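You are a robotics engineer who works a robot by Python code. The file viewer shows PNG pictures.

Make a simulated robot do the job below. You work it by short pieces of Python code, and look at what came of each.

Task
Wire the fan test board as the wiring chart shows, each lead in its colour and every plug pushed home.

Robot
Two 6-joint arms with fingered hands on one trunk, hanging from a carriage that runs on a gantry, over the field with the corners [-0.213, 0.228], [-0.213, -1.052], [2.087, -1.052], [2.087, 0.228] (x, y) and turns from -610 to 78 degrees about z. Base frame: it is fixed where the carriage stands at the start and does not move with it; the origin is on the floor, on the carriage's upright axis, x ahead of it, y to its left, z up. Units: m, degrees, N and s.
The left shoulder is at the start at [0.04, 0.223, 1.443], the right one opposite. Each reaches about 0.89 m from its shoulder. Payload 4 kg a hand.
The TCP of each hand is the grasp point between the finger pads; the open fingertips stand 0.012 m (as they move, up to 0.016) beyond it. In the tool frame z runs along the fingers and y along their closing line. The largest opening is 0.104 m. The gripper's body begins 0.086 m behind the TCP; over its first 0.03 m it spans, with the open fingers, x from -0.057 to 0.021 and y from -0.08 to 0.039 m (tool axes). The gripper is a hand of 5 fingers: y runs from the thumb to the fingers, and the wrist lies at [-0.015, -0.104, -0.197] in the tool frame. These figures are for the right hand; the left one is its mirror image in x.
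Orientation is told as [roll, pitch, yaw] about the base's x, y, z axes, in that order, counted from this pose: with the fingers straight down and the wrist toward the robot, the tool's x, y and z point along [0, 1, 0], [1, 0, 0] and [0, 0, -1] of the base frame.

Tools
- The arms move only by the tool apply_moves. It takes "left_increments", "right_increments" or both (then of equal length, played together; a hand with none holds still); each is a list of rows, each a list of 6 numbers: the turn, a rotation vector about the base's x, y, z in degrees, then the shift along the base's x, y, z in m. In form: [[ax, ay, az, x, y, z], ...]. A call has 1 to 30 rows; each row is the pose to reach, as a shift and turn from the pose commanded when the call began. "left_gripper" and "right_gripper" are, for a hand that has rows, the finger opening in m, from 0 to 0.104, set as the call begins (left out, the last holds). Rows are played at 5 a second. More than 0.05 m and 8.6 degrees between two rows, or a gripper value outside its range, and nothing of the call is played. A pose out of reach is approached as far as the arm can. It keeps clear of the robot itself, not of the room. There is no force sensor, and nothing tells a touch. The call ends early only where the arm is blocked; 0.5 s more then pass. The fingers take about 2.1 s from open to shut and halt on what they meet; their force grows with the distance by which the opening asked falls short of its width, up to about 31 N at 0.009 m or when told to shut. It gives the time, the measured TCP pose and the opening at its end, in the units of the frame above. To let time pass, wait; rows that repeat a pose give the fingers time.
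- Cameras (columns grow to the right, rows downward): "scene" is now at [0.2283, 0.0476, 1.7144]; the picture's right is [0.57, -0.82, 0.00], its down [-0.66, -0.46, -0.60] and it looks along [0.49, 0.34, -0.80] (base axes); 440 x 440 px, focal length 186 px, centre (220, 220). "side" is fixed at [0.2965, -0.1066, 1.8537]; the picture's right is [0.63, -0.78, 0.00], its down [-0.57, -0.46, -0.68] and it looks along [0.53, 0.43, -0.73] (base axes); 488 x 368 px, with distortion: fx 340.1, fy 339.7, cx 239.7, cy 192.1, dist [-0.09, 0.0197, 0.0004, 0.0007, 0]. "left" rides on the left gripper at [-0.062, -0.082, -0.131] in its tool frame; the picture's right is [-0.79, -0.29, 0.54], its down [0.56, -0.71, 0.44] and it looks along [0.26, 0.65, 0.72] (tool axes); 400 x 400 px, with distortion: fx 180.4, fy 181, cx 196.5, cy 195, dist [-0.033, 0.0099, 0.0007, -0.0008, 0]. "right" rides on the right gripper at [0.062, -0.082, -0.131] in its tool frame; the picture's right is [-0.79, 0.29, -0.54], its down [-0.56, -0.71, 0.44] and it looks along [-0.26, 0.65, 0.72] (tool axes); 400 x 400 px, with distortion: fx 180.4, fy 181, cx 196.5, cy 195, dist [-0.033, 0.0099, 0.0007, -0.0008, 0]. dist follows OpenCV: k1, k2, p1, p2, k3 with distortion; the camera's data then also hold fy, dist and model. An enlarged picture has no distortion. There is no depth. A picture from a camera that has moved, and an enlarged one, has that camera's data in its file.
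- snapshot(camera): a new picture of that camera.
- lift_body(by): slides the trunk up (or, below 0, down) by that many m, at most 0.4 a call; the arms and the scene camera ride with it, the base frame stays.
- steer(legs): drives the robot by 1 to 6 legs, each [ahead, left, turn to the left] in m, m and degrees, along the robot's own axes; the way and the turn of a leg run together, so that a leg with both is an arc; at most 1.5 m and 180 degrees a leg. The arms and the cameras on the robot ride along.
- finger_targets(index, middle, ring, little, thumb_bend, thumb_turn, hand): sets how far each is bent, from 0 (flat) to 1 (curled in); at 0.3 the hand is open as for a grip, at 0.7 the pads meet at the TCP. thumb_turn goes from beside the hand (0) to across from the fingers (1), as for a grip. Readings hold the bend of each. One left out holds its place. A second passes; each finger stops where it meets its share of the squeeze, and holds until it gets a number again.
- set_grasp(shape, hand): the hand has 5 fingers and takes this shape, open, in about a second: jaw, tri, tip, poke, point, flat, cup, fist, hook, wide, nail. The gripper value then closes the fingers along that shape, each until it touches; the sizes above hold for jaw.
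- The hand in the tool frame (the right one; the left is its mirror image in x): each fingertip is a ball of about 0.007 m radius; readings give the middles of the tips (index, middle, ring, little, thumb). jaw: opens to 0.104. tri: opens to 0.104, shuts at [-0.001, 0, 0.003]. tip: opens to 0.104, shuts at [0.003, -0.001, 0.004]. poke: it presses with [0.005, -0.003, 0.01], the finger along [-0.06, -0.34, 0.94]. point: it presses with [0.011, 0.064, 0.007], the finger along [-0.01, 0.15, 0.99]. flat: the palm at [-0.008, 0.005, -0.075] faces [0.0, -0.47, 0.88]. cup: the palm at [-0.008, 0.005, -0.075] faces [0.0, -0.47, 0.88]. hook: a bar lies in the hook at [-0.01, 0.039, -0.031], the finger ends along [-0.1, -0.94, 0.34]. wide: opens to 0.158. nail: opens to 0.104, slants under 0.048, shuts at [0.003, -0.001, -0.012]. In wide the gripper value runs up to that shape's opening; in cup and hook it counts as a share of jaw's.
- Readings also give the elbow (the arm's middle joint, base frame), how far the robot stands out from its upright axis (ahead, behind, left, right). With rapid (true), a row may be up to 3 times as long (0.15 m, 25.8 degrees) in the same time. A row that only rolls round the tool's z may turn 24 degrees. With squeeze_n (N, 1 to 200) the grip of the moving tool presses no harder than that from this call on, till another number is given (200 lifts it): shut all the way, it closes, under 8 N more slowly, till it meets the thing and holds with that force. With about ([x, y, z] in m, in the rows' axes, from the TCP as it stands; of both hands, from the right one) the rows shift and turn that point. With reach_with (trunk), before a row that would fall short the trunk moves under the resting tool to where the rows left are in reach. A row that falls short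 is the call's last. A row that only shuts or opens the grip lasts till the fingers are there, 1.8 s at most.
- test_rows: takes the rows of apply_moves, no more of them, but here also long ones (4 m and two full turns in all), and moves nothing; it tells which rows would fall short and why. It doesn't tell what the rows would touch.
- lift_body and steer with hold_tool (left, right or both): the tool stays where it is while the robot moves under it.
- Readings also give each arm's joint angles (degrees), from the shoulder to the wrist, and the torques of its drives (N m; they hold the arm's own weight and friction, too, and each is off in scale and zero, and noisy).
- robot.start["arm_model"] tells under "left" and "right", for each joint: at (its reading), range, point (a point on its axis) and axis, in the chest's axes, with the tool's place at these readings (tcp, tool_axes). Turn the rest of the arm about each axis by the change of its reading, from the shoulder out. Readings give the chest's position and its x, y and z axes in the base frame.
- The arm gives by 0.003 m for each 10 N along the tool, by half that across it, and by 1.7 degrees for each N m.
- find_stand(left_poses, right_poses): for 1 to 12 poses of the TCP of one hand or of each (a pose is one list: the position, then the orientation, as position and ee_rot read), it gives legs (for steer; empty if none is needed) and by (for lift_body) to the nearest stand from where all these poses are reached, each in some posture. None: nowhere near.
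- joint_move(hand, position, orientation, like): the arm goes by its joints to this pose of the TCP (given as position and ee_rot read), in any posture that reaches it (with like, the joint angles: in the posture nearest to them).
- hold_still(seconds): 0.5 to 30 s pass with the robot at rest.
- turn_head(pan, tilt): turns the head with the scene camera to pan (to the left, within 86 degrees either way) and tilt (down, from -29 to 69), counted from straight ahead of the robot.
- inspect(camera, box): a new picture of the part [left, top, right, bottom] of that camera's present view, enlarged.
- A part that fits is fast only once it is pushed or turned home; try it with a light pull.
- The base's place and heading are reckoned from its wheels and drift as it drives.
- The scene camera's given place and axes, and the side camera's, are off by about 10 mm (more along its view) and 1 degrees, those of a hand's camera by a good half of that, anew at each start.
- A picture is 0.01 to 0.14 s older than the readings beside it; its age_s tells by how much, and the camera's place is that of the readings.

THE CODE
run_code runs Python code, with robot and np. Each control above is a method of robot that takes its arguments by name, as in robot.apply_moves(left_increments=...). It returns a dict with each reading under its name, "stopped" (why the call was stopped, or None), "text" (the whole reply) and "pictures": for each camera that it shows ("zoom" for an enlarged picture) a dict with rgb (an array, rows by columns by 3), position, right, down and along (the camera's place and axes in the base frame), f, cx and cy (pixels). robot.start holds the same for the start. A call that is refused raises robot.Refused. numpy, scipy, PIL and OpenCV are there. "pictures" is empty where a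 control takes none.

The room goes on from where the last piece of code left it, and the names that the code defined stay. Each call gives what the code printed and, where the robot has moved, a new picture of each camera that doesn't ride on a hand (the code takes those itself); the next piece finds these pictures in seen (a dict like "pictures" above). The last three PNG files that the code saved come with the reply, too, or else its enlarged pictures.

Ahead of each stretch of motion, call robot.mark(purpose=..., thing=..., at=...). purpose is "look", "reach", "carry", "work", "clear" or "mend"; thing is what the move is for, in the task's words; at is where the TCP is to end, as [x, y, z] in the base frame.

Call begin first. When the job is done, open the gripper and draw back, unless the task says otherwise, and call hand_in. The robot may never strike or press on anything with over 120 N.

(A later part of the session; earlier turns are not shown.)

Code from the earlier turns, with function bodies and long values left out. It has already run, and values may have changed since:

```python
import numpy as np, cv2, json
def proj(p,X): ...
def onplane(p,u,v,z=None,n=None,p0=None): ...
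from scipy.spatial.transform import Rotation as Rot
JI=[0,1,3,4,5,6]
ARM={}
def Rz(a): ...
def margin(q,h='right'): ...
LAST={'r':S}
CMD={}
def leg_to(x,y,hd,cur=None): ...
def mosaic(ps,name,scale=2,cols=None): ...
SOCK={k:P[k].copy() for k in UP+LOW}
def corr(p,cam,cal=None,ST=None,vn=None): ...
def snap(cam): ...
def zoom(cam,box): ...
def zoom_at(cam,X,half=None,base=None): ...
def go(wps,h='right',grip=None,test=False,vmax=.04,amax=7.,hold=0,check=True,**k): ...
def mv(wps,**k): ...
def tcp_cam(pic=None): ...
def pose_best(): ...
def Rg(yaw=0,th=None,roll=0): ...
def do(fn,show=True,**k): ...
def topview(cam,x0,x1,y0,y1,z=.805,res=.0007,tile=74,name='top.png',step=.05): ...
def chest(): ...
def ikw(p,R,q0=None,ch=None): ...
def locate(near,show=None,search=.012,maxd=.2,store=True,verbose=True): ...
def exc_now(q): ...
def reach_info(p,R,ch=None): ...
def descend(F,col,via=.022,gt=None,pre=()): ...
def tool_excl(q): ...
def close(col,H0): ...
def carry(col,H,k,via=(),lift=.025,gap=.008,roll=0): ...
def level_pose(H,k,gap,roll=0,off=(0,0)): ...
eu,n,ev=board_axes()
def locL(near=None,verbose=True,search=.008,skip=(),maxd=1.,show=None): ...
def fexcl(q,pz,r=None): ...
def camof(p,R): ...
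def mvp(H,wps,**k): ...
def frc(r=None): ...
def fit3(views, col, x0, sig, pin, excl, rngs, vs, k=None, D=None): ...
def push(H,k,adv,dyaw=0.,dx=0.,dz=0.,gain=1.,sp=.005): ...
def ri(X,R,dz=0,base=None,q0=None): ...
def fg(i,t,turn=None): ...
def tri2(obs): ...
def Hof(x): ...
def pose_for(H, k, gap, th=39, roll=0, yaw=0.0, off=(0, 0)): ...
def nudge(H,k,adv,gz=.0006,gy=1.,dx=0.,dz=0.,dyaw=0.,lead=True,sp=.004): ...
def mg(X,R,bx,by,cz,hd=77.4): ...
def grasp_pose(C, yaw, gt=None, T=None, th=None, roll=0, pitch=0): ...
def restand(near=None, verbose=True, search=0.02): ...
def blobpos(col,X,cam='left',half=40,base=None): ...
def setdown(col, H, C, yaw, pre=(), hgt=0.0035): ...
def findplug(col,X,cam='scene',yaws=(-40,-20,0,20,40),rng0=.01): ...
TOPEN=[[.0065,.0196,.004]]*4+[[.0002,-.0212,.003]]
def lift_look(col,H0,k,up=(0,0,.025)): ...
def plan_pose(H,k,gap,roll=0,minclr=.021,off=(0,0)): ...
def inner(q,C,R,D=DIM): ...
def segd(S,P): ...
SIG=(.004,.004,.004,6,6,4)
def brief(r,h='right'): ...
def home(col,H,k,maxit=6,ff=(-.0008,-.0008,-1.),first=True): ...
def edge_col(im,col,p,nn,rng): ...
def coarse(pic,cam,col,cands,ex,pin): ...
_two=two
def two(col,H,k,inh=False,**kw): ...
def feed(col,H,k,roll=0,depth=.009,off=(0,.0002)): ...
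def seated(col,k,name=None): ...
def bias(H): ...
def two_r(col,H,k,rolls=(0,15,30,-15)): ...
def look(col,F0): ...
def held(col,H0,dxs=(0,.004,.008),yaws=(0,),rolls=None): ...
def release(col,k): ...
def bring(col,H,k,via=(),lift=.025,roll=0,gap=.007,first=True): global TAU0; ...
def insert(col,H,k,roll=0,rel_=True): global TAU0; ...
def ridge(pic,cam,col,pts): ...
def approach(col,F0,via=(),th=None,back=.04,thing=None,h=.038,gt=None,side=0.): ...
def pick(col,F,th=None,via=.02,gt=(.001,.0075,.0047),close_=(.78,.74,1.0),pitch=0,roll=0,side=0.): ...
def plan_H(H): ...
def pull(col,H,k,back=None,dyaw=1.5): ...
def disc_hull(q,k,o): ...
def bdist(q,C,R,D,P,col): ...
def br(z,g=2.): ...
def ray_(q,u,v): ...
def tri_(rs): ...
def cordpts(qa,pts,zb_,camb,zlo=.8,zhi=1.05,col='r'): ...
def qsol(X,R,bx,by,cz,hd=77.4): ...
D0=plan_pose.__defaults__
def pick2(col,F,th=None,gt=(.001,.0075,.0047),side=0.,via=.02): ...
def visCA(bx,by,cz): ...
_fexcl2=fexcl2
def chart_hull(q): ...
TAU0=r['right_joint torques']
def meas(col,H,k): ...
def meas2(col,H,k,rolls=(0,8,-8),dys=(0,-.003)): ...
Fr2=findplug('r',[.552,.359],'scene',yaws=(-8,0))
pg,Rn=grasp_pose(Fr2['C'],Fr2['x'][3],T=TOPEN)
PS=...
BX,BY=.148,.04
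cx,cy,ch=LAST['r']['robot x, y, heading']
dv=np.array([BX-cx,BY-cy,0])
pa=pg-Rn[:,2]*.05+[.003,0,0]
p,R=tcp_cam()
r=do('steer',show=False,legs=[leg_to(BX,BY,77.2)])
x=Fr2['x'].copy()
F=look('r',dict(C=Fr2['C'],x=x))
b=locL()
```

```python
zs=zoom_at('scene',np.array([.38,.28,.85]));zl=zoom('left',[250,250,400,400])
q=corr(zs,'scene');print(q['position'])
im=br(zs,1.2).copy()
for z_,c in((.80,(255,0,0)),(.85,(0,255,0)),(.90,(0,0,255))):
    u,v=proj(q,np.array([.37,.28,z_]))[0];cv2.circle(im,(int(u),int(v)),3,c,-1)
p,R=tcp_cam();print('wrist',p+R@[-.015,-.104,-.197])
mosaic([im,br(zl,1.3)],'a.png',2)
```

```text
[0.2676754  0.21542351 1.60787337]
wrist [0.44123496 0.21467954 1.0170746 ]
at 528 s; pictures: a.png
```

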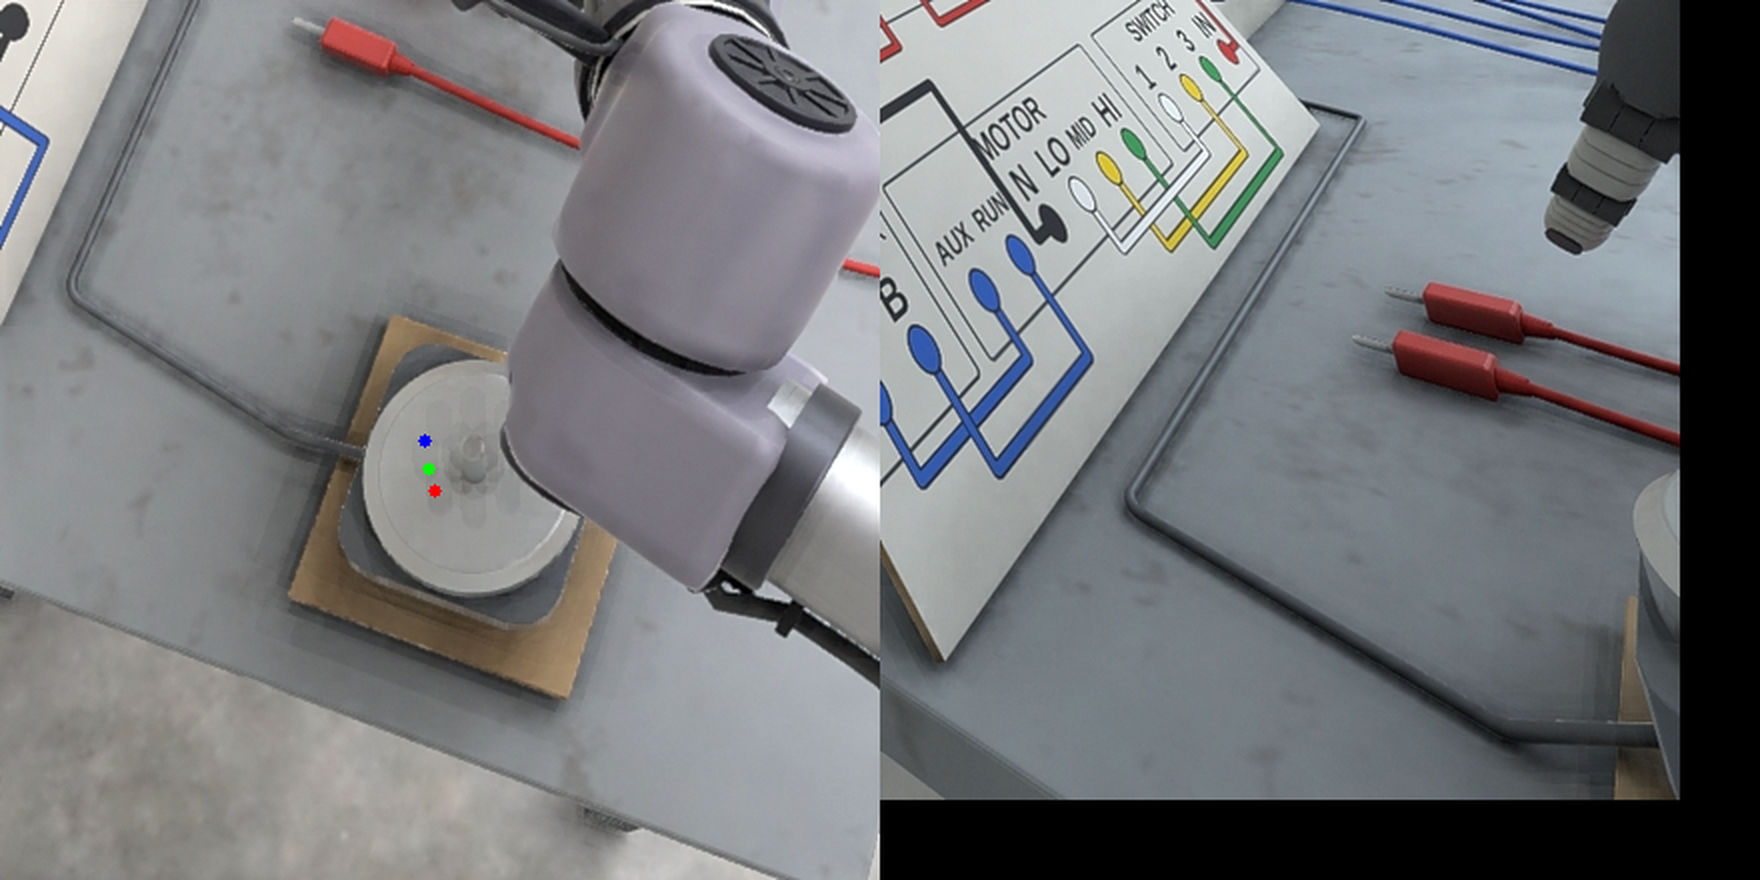

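```python
print({k:np.shape(v) for k,v in ARM['right'].items()},JI)
M=robot.start['arm_model']['right']
def joints_w(q7,ch=None):
    c,hd=ch or chest();P=[np.array(p_,float) for p_ in M['point']];A=[np.array(a,float) for a in M['axis']];T=np.eye(3);t=np.zeros(3);out=[]
    for i in range(7):
        p_=T@P[i]+t;a=T@A[i];out.append((c+Rz(hd)@p_,Rz(hd)@a))
        if np.linalg.norm(A[i])>0:
            Rr=Rot.from_rotvec(a*np.radians(q7[i]-M['at'][i])).as_matrix();T=Rr@T;t=Rr@(t-p_)+p_
    return out,c+Rz(hd)@(T@np.array(M['tcp'])+t)
def housing(q7):
    J,tc=joints_w(q7);p5,a5=J[4];p6,a6=J[5];s=np.linalg.lstsq(np.c_[a5,-a6],p6-p5,rcond=None)[0];return p5+a5*s[0],a6,a5,tc
h,a6,a5,tc=housing(LAST['r']['right_joint angles']);print('now',h.round(3),a6.round(2),a5.round(2),tc.round(3))
im=br(zs,1.2).copy()
for X_,c in((h,(255,0,0)),(h-a6*.04,(0,255,0)),(h+a6*.04,(0,0,255))):
    u,v=proj(q,X_)[0];cv2.circle(im,(int(u),int(v)),3,c,-1)
for th,yw in((36,-4.6),(30,-4.6),(30,2),(26,2)):
    pg,Rn=grasp_pose(F['C'],yw,(.001,.0075,.0047),th=th);qq,e=ikw(pg,Rn);q7=np.zeros(7);q7[JI]=qq;h2,a6,a5,tc=housing(q7);print(th,yw,h2.round(3),a6.round(2),a5.round(2),round(e,4))
cs=[onplane(q,u/2,v/2,z=.812) for u,v in[(393,316),(290,596),(566,697)]];cen=(cs[0]+cs[2])/2;print(np.round(cs,3),cen)
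for nm,(u,v) in dict(top=(471,478),shaftbase=(473,472),shafttop=(474,446)).items():
    o,d=ray_(q,u/2,v/2);t=((cen-o)[:2]@d[:2])/(d[:2]@d[:2]);print(nm,(o+d*t).round(3))
mosaic([im],'a.png',2)
```

```text
{'at': (6,), 'rng': (6, 2), 'pt': (6, 3), 'ax': (6, 3), 'tcp': (3,), 'R': (3, 3)} [0, 1, 3, 4, 5, 6]
now [0.391 0.226 0.98 ] [ 0.79 -0.19  0.58] [ 0.26  0.96 -0.04] [0.554 0.313 0.851]
36 -4.6 [0.384 0.253 0.938] [ 0.78 -0.1   0.62] [ 0.24  0.96 -0.15] 0.0
30 -4.6 [0.385 0.273 0.951] [ 0.79 -0.15  0.59] [ 0.25  0.96 -0.09] 0.0001
30 2 [0.395 0.261 0.953] [ 0.82 -0.15  0.56] [ 0.24  0.97 -0.09] 0.0
26 2 [0.395 0.275 0.96 ] [ 0.82 -0.17  0.55] [ 0.25  0.97 -0.06] 0.0
[[0.42  0.314 0.812]
 [0.321 0.313 0.812]
 [0.322 0.215 0.812]] [0.37059066 0.26458833 0.812     ]
top [0.37  0.266 0.86 ]
shaftbase [0.371 0.265 0.871]
shafttop [0.371 0.264 0.919]
at 528 s; pictures: a.png
```

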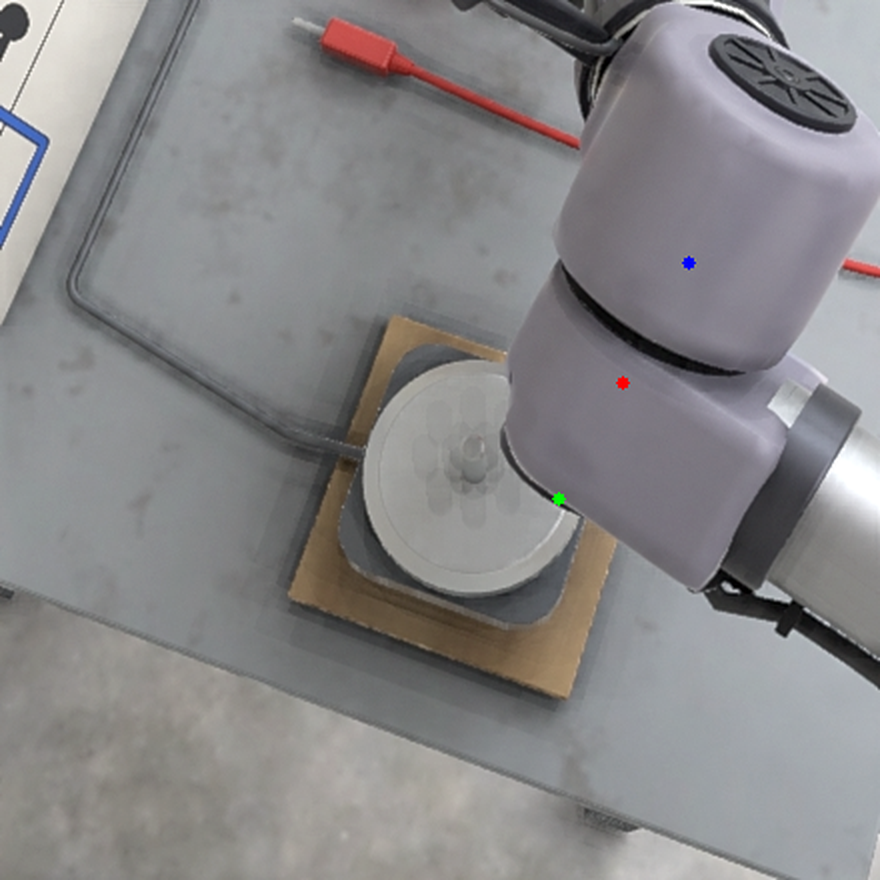

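```python
T=np.array(LAST['r']['right_fingertips'])[[0,4]]
Rs_=Rg(32,33,-6);L=T@Rs_.T;print(L.round(4))
t0=np.array([.529,.278,.8107]);t1=np.array([.592,.282,.8107]);P0=t0-L[1];P1=t1-L[1]
pgx,Rx_=grasp_pose(np.array([.558,.347,.8055]),30,T=TOPEN);pax=pgx-Rx_[:,2]*.04
wps=[(P0+[.004,.006,.042],Rs_,.03),(P0,Rs_,.016),(P1,Rs_,.016),(P1+[-.004,0,.025],Rs_,.02),(pax,Rx_,.025)]
CMD['right']=pose_best();print(go(wps,test=True))
p,R=tcp_cam()
for X_,R_ in[(p*.5+wps[0][0]*.5,Rot.from_matrix([R,Rs_]).mean().as_matrix())]+[(w[0],w[1]) for w in wps]+[(pgx,Rx_)]:
    qq,e=ikw(X_,R_);q7=np.zeros(7);q7[JI]=qq;h2,a6,a5,tc=housing(q7);print(X_.round(3),'housing',h2.round(3),'left end',(h2-a6*.04).round(3),round(margin(qq)),round(e,4))
tv=topview('right',.48,.62,.20,.40,z=.8025,res=.0003,tile=100,name='a.png',step=.02)
```

```text
[[ 0.0155  0.0149 -0.0004]
 [-0.0187 -0.0048 -0.0025]]
('every row is in reach\nright fingertips at the last pose, as now bent (base frame): [[0.591, 0.33, 0.842], [0.592, 0.277, 0.886], [0.594, 0.259, 0.882], [0.597, 0.244, 0.877], [0.556, 0.311, 0.844]]', 17)
[0.553 0.301 0.854] housing [0.415 0.181 0.981] left end [0.381 0.186 0.96 ] 24 0.0
[0.552 0.289 0.855] housing [0.446 0.142 0.984] left end [0.41  0.144 0.966] 25 0.0
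[0.548 0.283 0.813] housing [0.443 0.134 0.941] left end [0.408 0.134 0.921] 28 0.0001
[0.611 0.287 0.813] housing [0.509 0.131 0.936] left end [0.476 0.126 0.913] 27 0.0001
[0.607 0.287 0.838] housing [0.505 0.131 0.961] left end [0.472 0.126 0.938] 30 0.0001
[0.575 0.316 0.844] housing [0.48  0.173 0.985] left end [0.443 0.175 0.97 ] 29 0.0
[0.563 0.337 0.812] housing [0.468 0.197 0.956] left end [0.43  0.201 0.942] 34 0.0
at 528 s; pictures: scene, side, a.png
```

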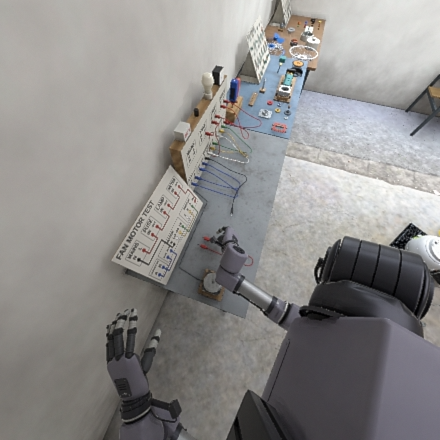

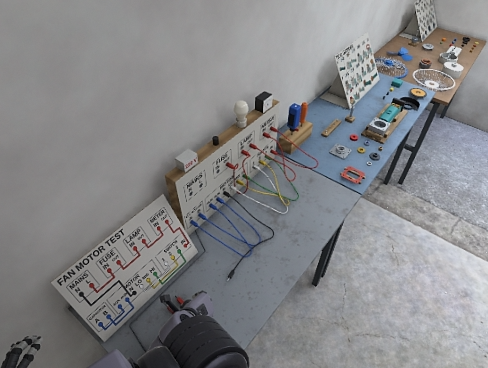

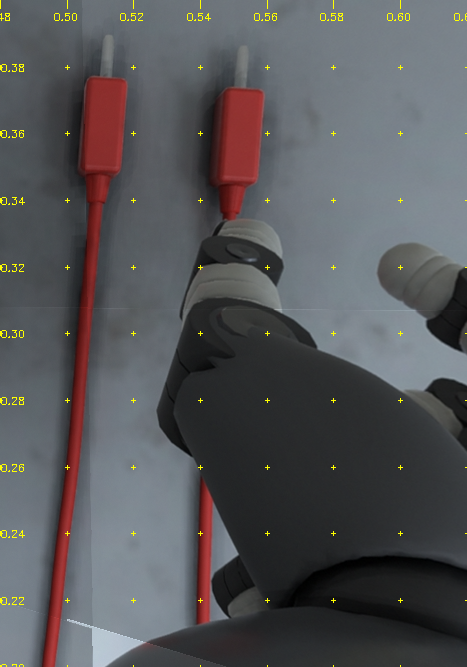

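```python
t0=np.array([.526,.278,.8107]);P0=t0-L[1]
wps=[(P0+[.004,.006,.042],Rs_,.03),(P0,Rs_,.016),(P1,Rs_,.016),(P1+[-.004,0,.025],Rs_,.02),(pax,Rx_,.025)]
robot.mark(purpose='work',thing='last red lead, sweep its cord so that the plug can be gripped clear of the motor',at=P1.round(3).tolist())
r=mv(wps)
tv=topview('right',.46,.66,.20,.42,z=.8045,res=.0003,tile=100,name='a.png',step=.02)
```

```text
t 532.0  [0.5744, 0.3159, 0.8436] [35.2, 7.6, 19.2] chest 1.345
  off mm [ 0.1 -1.5 -0.4] deg [-0.09 -0.03 -0.3 ] rows 17
at 532 s; pictures: scene, side, a.png
```

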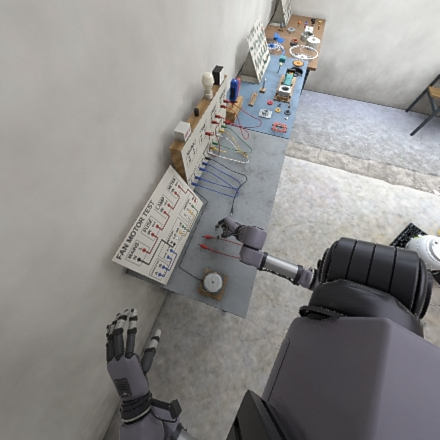

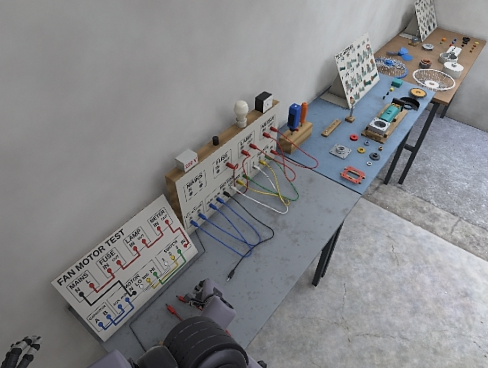

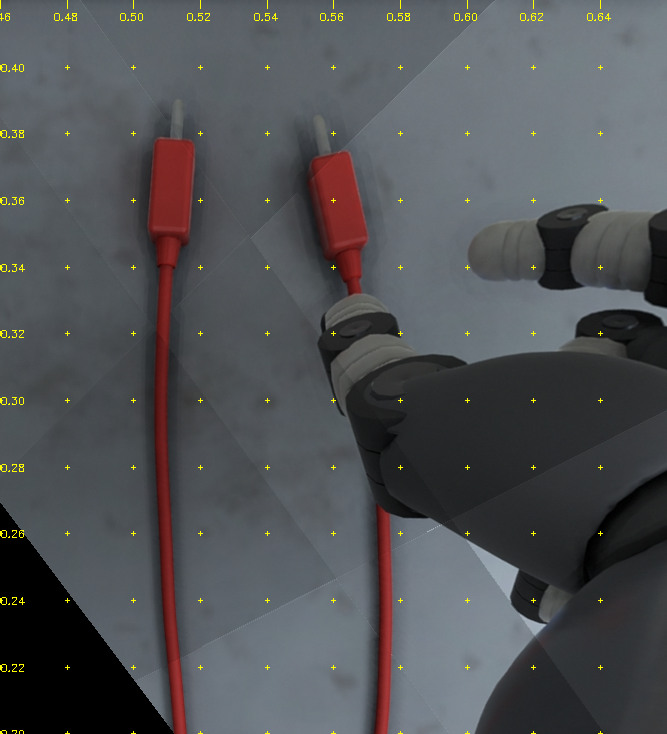

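```python
F=look('r',dict(C=np.array([.561,.359,.8058]),x=np.array([.561,.359,.8058,12,0,0])))
zs=zoom_at('scene',np.array([.41,.23,.90]));q=corr(zs,'scene')
h,a6,a5,tc=housing(LAST['r']['right_joint angles']);print('now',h.round(3),a6.round(2))
def hsurf(h,a6,a5,r=.036,l0=.043,l1=.03):
    b=np.cross(a6,a5);b/=np.linalg.norm(b);c=np.cross(b,a6);P=[]
    for s in np.linspace(-l0,l1,8):
        for an in np.linspace(-np.pi/2,np.pi/2,13): P.append(h+a6*s+r*(np.cos(an)*c+np.sin(an)*b))
        for t in(.02,.04,.055): P+=[h+a6*s-c*t+b*r,h+a6*s-c*t-b*r]
    return np.array(P)
im=br(zs,1.2).copy()
for u,v in proj(q,hsurf(h,a6,a5)): cv2.circle(im,(int(u),int(v)),1,(255,255,0),-1)
for th,yw in((36,F['x'][3]),(36,F['x'][3]+5),(39,F['x'][3]),(39,F['x'][3]+5),(36,F['x'][3]+9)):
    pg,Rn=grasp_pose(F['C'],yw,(.001,.0075,.0047),th=th);qq,e=ikw(pg,Rn);q7=np.zeros(7);q7[JI]=qq;h2,b6,b5,tc=housing(q7);P_=hsurf(h2,b6,b5)
    rr=np.hypot(P_[:,0]-.371,P_[:,1]-.265);d1=np.hypot(np.maximum(rr-.006,0),np.maximum(P_[:,2]-.93,0)).min();d2=np.hypot(np.maximum(rr-.055,0),np.maximum(P_[:,2]-.87,0)).min();print(th,round(yw,1),h2.round(3),'shaft',round(d1*1000),'body',round(d2*1000))
mosaic([im,F['vis'][0]],'a.png',1.9)
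```

```text
plug [0.5606 0.3573 0.806 ] [12.4  0.3 -0.1] [(114, 0, 0.02)]
now [0.48  0.172 0.984] [ 0.92 -0.05  0.38]
36 12.4 [0.428 0.224 0.946] shaft 14 body 24
36 17.4 [0.439 0.218 0.949] shaft 27 body 28
39 12.4 [0.43  0.214 0.939] shaft 17 body 18
39 17.4 [0.442 0.209 0.942] shaft 30 body 25
36 21.4 [0.449 0.214 0.952] shaft 37 body 34
at 532 s; pictures: a.png
```

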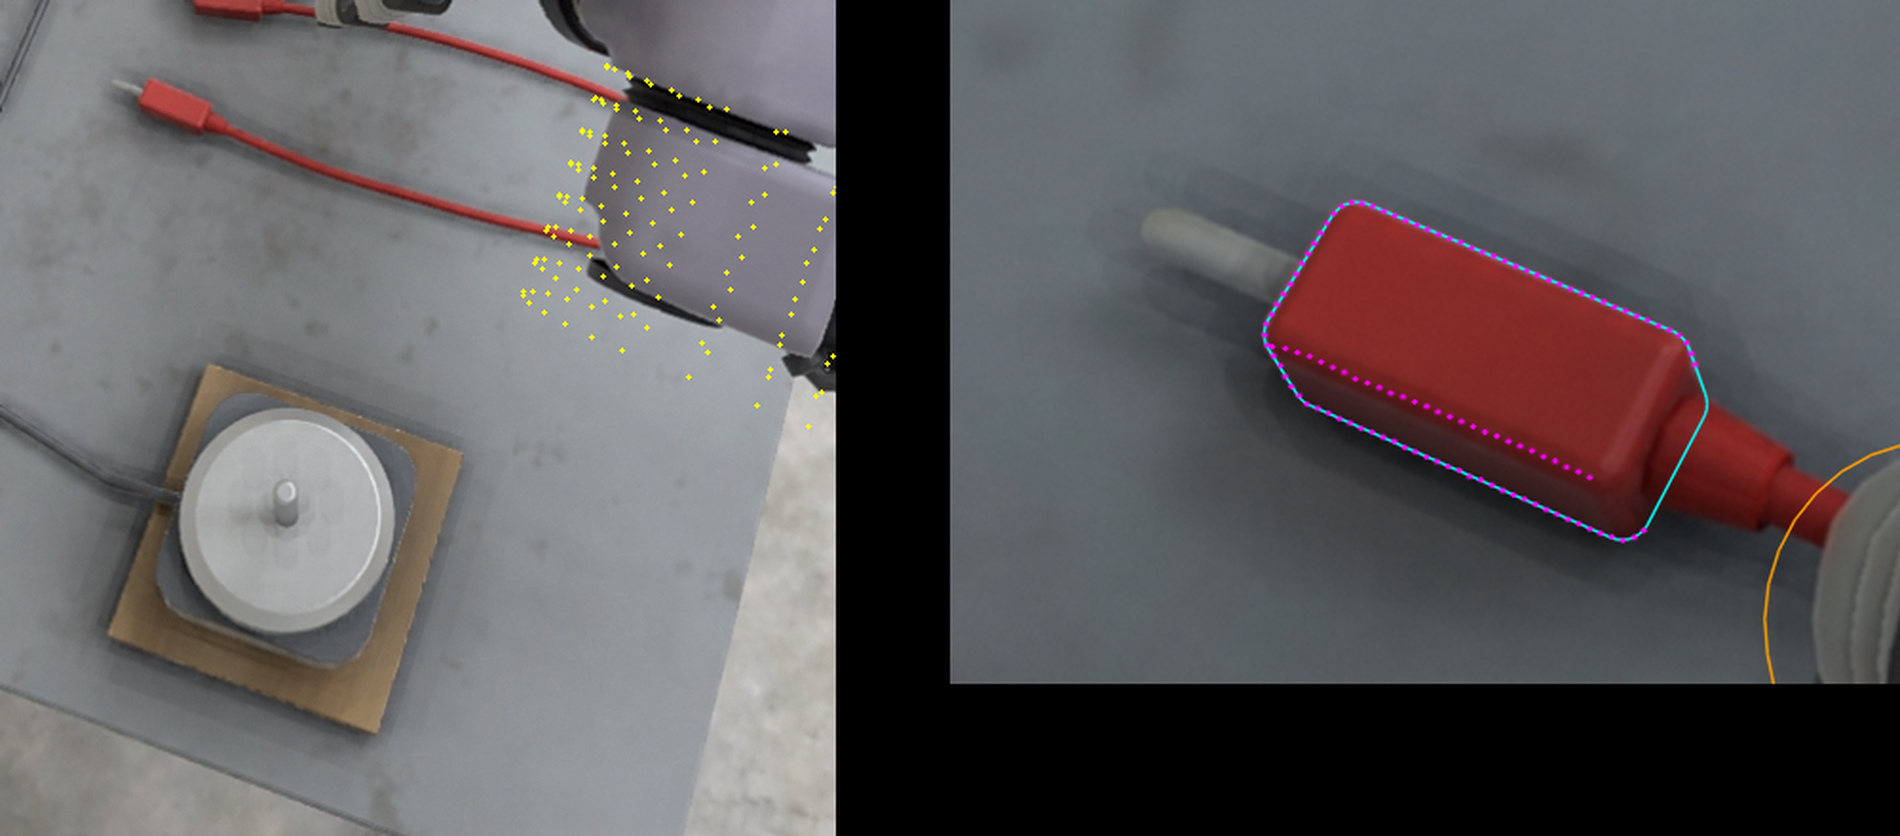

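```python
F2=dict(C=F['C'].copy(),x=F['x'].copy());F2['x'][3]+=2
robot.mark(purpose='reach',thing='last red lead, first plug',at=F['C'].round(3).tolist())
Hr=pick('r',F2,via=.022)
mosaic([Hr['vis'][0],br(zoom_at('scene',np.array([.41,.25,.90])),1.2)],'a.png',1.5)
```

```text
t 533.5  [0.5609, 0.3444, 0.8108] [35.3, 7.7, 4.1] chest 1.345
  off mm [-0.3 -1.9 -2.2] deg [-0.    0.1   0.21] rows 6
open [ 1.5  4.  -7.6] [-2.2  1.  -0.5] [(119, 42, 0.02)]
t 534.6 [0.65, 1.0, 1.0, 1.0, 0.7, 1.0] [0.007, 0.017, 0.0034] [0.0004, -0.0037, 0.0018]
held [ 6.5  2.8 -7.6] [ 4.6  1.1 -2.4] [(67, 44, 0.02)]
at 535 s; pictures: scene, side, a.png
```

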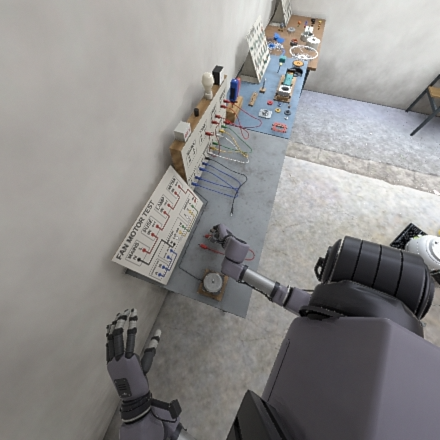

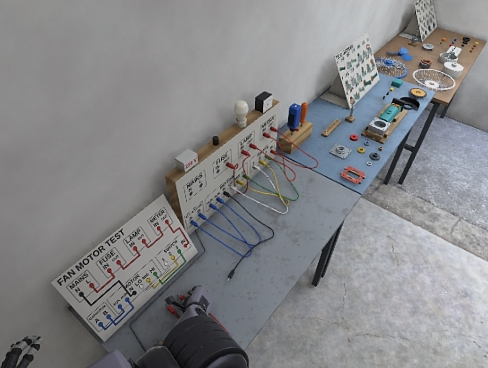

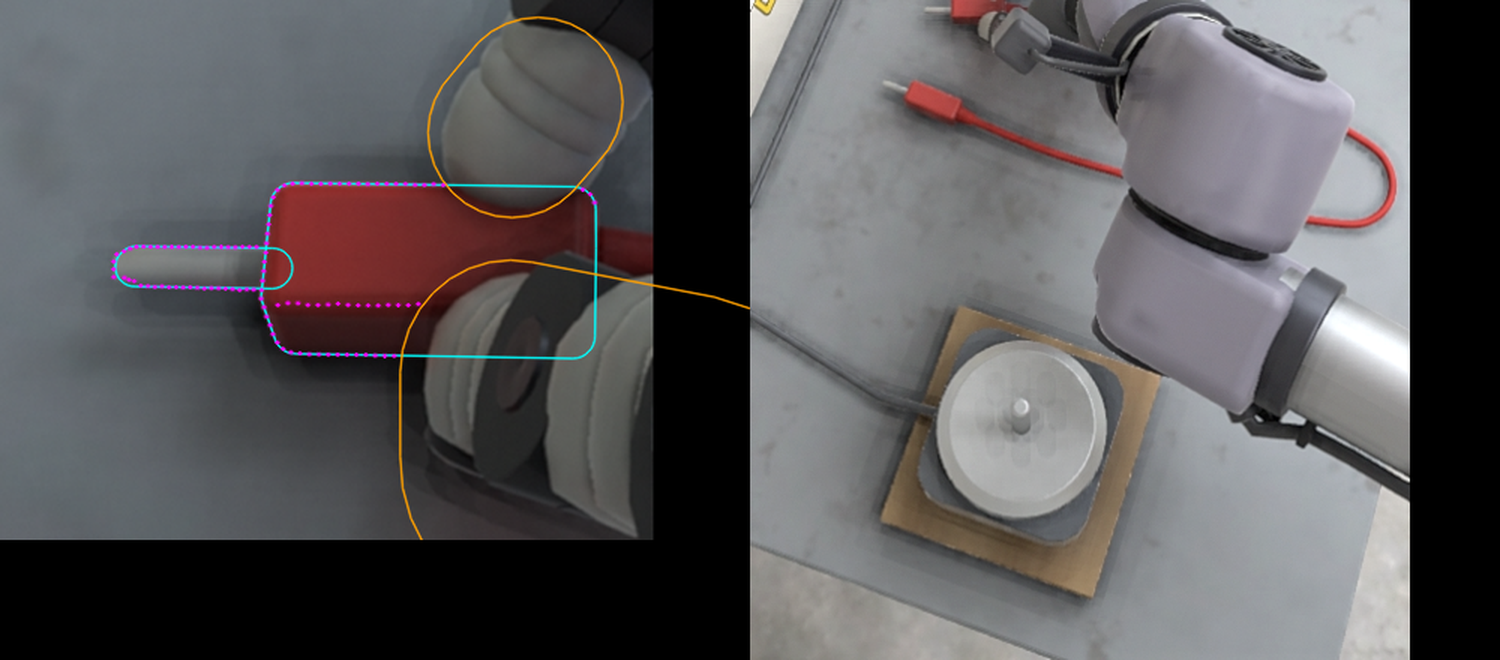

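```python
Hr1=bring('r',plan_H(Hr),'FI',via=[([.60,.34,.90],Rg(14)),([.685,.355,1.0],Rg(5)),([.84,.385,1.03],)])
tv=topview('scene',.44,1.04,.06,.56,res=.0006,name='b.png',step=.02)
mosaic(Hr1['vis']+[snap('right')],'a.png',1.3)
```

```text
th 35.75 clr 25 [ 35.   8. -15.]
t 538.4  [0.9314, 0.479, 1.0047] [34.9, 7.1, -15.6] chest 1.345
  off mm [-0.6 -2.7 -1.2] deg [-0.26 -0.4  -0.46] rows 17
held [ 7.1  2.8 -8.4] [ 6.8  2.2 -2.4] [(62, 45, 0.03)]
 inhand [ 6.9  2.7 -8. ] [ 6.2  1.  -1. ] | tip [-1.  -5.1 -1.3] GAP 18.6 ang [1.3 0.6] sd [0.3 0.5] [(65, 43, 0.05), (55, 26, 0.25)] cam 49 ns 2 F [0. 0. 0.]
 inhand [ 6.9  2.7 -7.9] [ 6.1  0.9 -1.6] | tip [-1.  -5.1 -1.3] GAP 18.6 ang [1.3 0.5] sd [0.3 0.5] [(64, 43, 0.03), (55, 26, 0.25)] cam 49 ns 2 F [0. 0. 0.]
at 539 s; pictures: scene, side, b.png, a.png
```

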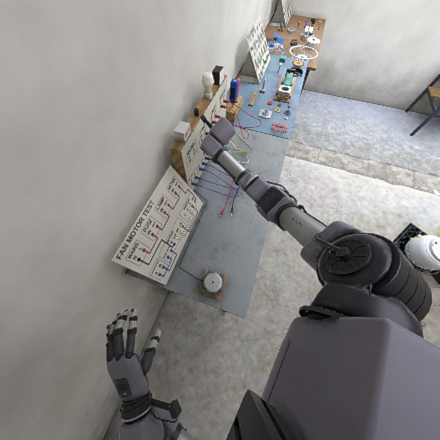

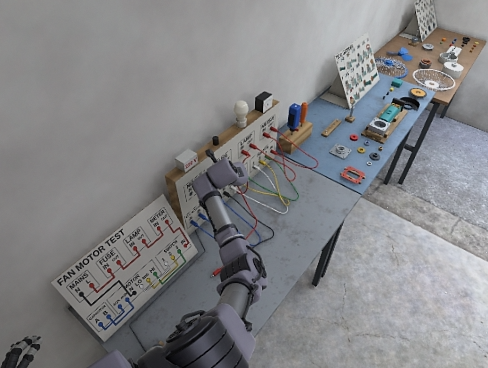

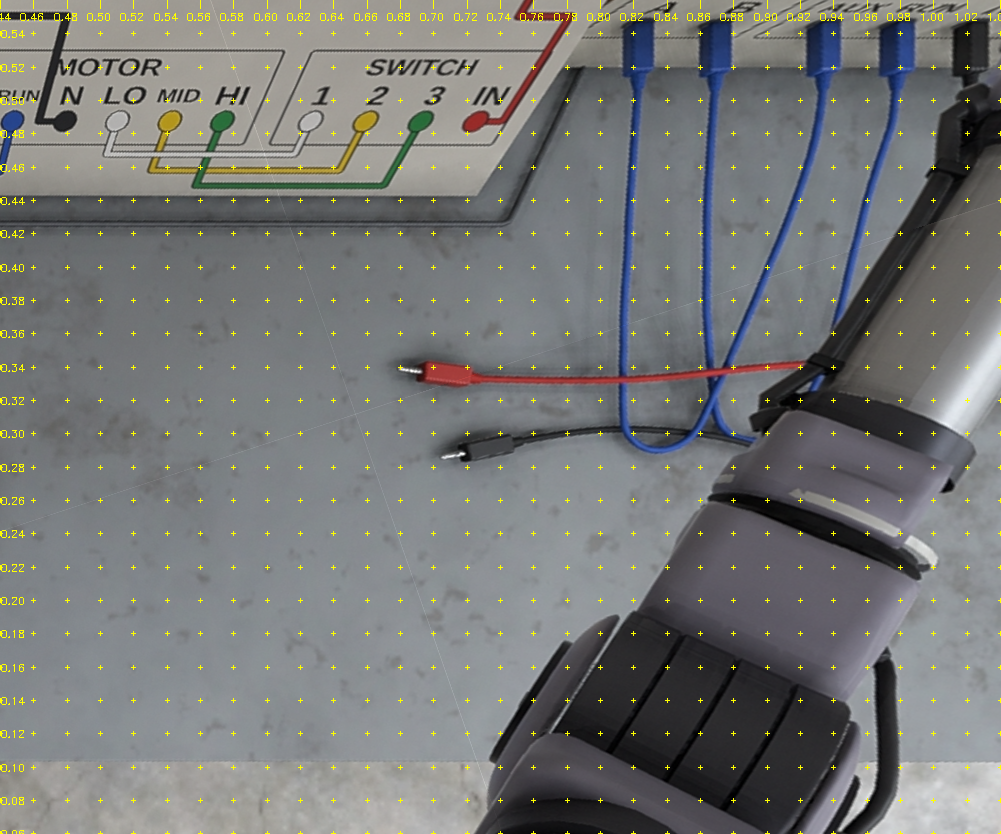

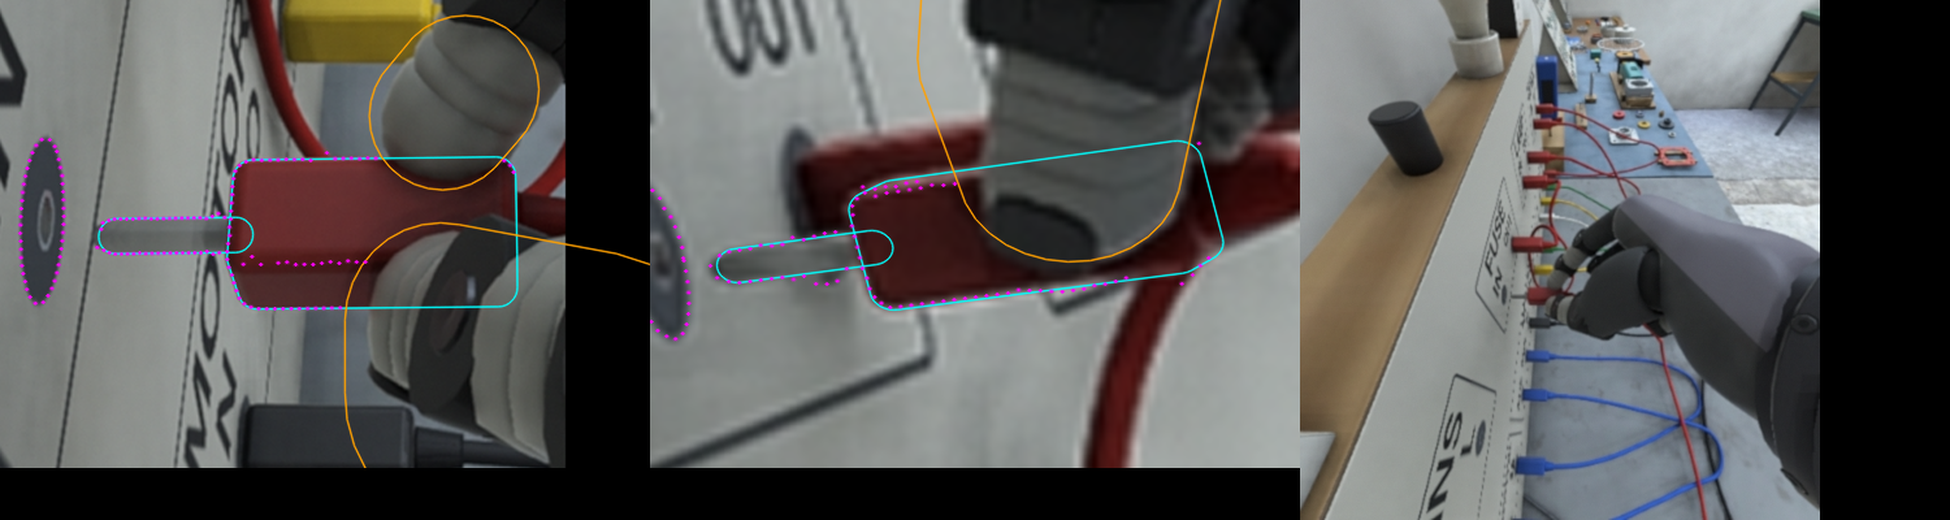

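```python
def insert2(col,H,k,roll=0):
    # as insert, but every fit also tries a plug that has slid back, and it stops on a poor fit
    if np.hypot(H['d'][0],H['d'][2])>.005 or abs(H['ang'][0])>4:
        p1,R1,th,clr=plan_pose(H,k,.003,roll);r=mvp(H,[(p1,R1,.008)]);global TAU0;TAU0=r['right_joint torques'];H=two(col,H,k)
    H=feed(col,H,k,roll)
    if H['gap']>.0122 or H['W']['rr'][0][0]<40: print('NOT IN');mosaic(H['vis'],'a.png',1.3);return H,False
    H=home(col,H,k,maxit=1)
    if H['W']['rr'][0][0]<45 or H['gap']<-.0008: H=_two(col,H,k,inh=True,sig=SIG,dys=(0,-.002,-.0045,-.008))
    V=list(H['vis'])
    if H['gap']>.0006 or H['gap']<-.0008 or H['W']['rr'][0][0]<40: print('NOT HOME');mosaic(V,'a.png',1.5);return H,False
    if frc()[1]<8: r=nudge(H,k,.003,gy=0,gz=0,lead=False,sp=.003);H=two(col,H,k,inh=True,sig=SIG);V=list(H['vis'])
    H2=pull(col,H,k);mosaic(V+H2['vis'],'a.png',.95,4);return H2,H2['gap']<.0008
plan_pose.__defaults__=(0,.019,(0,0))
try: Hx,ok=insert2('r',Hr1,'FI');print(ok,LAST['r']['right_bend'])
finally: plan_pose.__defaults__=D0
```

```text
t 540.1  [0.9328, 0.4925, 1.0072] [34.0, 7.0, -16.8] chest 1.345
  off mm [ 1.6 -5.6  0.3] deg [-0.41 -0.31 -0.  ] rows 6
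 inhand [ 6.5  1.8 -6.9] [ 4.6 -1.3 -4.4] | tip [ 0.   2.9 -0.1] GAP 10.6 ang [-1.4 -2.4] sd [0.5 0.5] [(53, 0, 0.04), (49, 0, 0.2)] cam 37 ns 0 F [-2.   2.6  0.3]
t 541.2  [0.9321, 0.4943, 1.0045] [33.9, 7.1, -15.9] chest 1.347
  off mm [ 0.1 -4.  -0.8] deg [-0.31 -0.05 -0.61] rows 4
 inhand [ 7.   1.4 -7.9] [ 8.8  2.4 -2.9] | tip [-0.3  7.6  0.2] GAP 5.9 ang [3.6 1.1] sd [0.5 0.5] [(64, 0, 0.03), (59, 0, 0.17)] cam 35 ns 2 F [-3.9  5.5  0.9]
NOT HOME
False [0.64, 1.0, 1.0, 1.0, 0.71, 1.0]
at 541 s; pictures: scene, side, a.png
```

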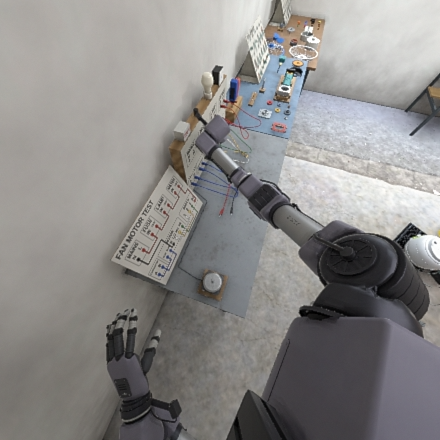

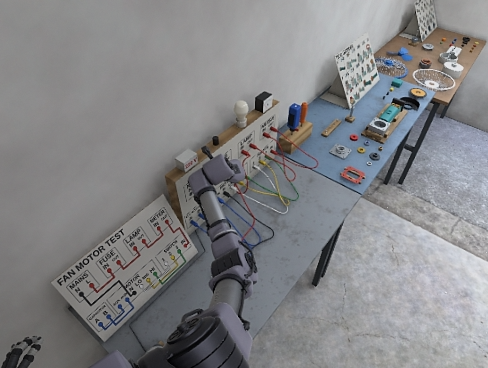

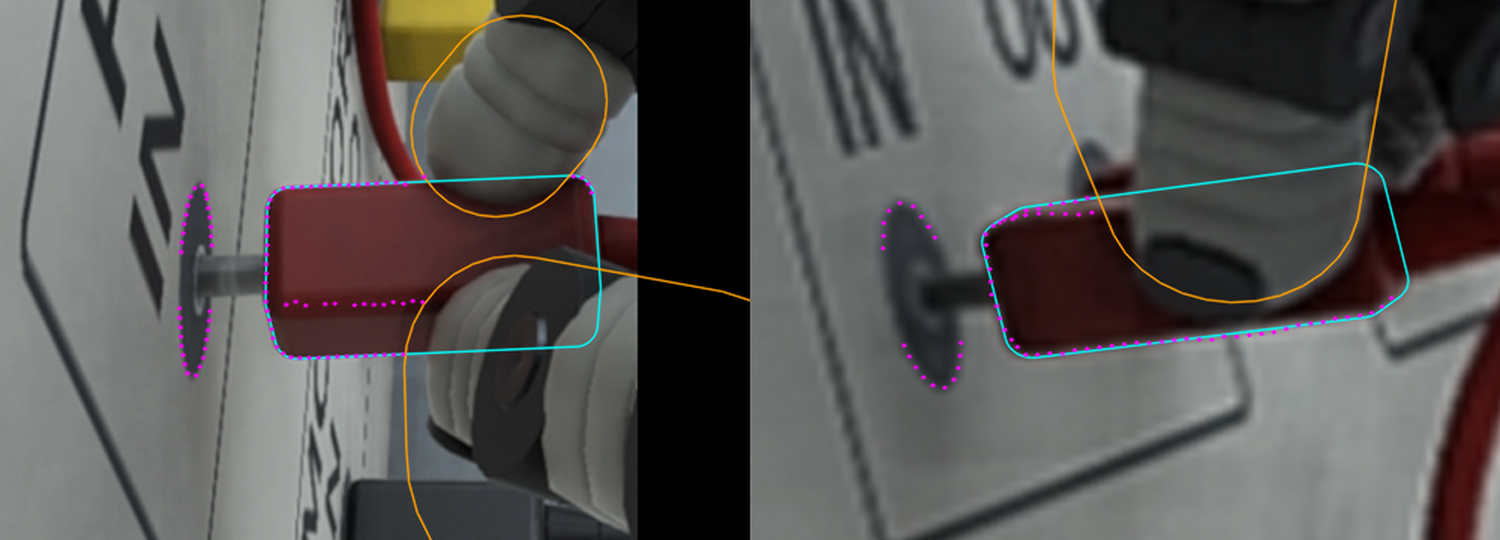

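```python
r=nudge(Hx,'FI',.0095,gy=.8,gz=.0004,lead=True)
Hx=meas2('r',Hx,'FI',rolls=(0,-8));print(r['right_bend'])
mosaic(Hx['vis'],'a.png',1.6)
```

```text
t 542.4  [0.932, 0.502, 1.006] [33.8, 7.1, -19.0] chest 1.347
  off mm [ 0.7 -5.8 -0.8] deg [-0.3  -0.06 -0.21] rows 5
 inhand [ 7.1  0.2 -7.8] [10.2  2.5 -4.6] | tip [-0.3 13.5  0.3] GAP 0.0 ang [1.8 1.1] sd [0.5 0.6] [(54, 0, 0.03), (56, 0, 0.12)] cam 21 ns 1 F [-1.7 12.3 -1. ]
[0.64, 1.0, 1.0, 1.0, 0.72, 1.0]
at 542 s; pictures: scene, side, a.png
```

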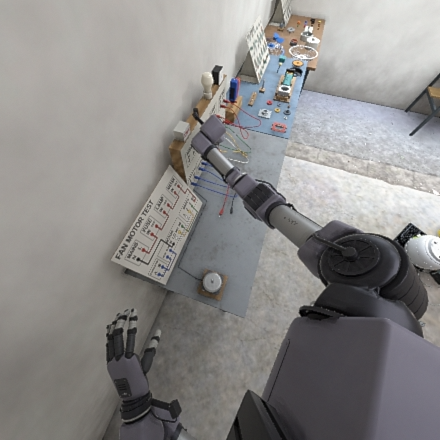

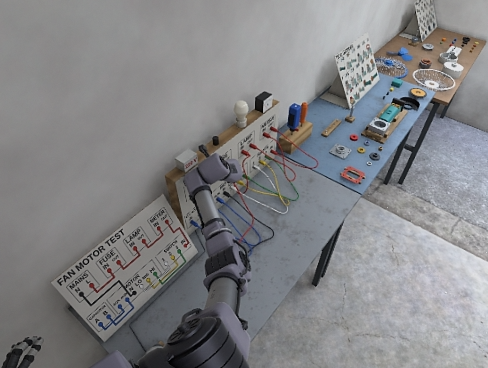

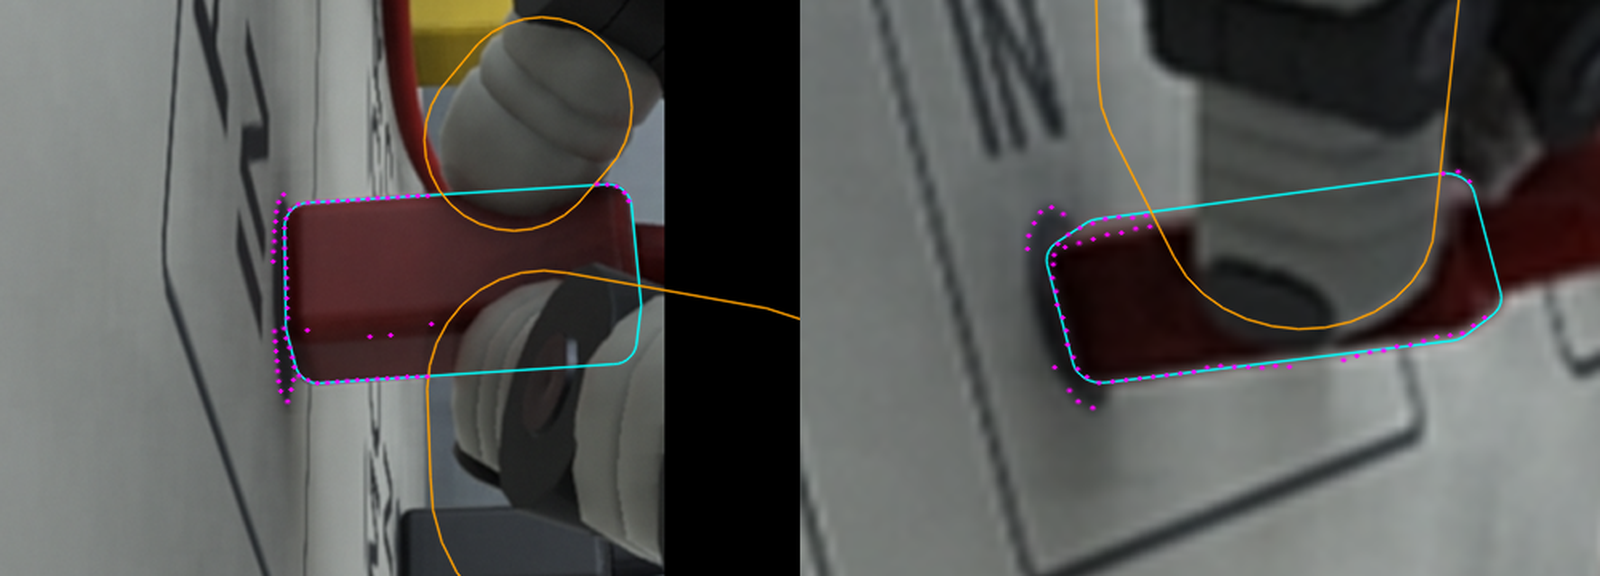

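```python
H2=pull('r',Hx,'FI',dyaw=.7);V=list(H2['vis'])
assert -.0008<H2['gap']<.0007 and H2['W']['rr'][0][0]>40
release('r','FI');print(frc())
Fr1=findplug('r',[.706,.336],'scene',yaws=(80,92))
pg,Rn=grasp_pose(Fr1['C'],Fr1['x'][3],T=TOPEN,th=35);pa=pg-Rn[:,2]*.038;p,R=tcp_cam()
wps=[(p-R[:,2]*.04+[.002,0,.003],R,.02),(np.array([.84,.42,1.03]),Rg(22),.04),(np.array([.765,.36,.93]),Rg(66),.04),(pa,Rn,.025)]
robot.mark(purpose='reach',thing='last red lead, second plug',at=pg.round(3).tolist())
r=mv(wps);x=Fr1['x'].copy();x[4:]=0;F=look('r',dict(C=Fr1['C'],x=x));print(r['right_bend'],r['right_fingertips'][0],r['right_fingertips'][4])
S=seated('r','FI')
mosaic(V+[F['vis'][0],S['vis'][0],snap('right')],'a.png',1.3,3)
```

```text
t 543.7  [0.9307, 0.5003, 1.007] [34.2, 7.4, -17.6] chest 1.346
  off mm [-1.7  6.9  0.2] deg [0.34 0.15 0.64] rows 4
 inhand [ 7.5  2.5 -8.9] [ 6.7  0.4 -2. ] | tip [-0.  12.9 -0.2] GAP 0.6 ang [-0.2 -0.6] sd [0.6 0.6] [(62, 0, 0.04), (64, 0, 0.15)] cam 29 ns 0 F [-2.7 -2.4  1.9]
t 544.9 [0.6, 1.0, 1.0, 1.0, 0.59, 1.0] [0.0071, 0.0204, 0.0039] [0.0005, -0.0203, 0.003]
[-2.4 -0.   1. ]
found [0.7103 0.336  0.8065] [86.6  0.  -2. ] [(69, 0, 0.17)]
t 549.0  [0.7402, 0.3363, 0.8426] [34.3, 7.3, 75.6] chest 1.346
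  off mm [-2.8  1.9 -1.2] deg [ 0.11 -0.03 -0.34] rows 18
plug [0.7112 0.3347 0.8073] [87.8  0.1  0.1] [(37, 0, 0.0)]
[0.6, 1.0, 1.0, 1.0, 0.59, 1.0] [0.0071, 0.0204, 0.0039] [0.0005, -0.0203, 0.003]
FI seated gap 0.20 [ 0.1 -0.   4.6] [(97, 0, 0.1)]
at 549 s; pictures: scene, side, a.png
```

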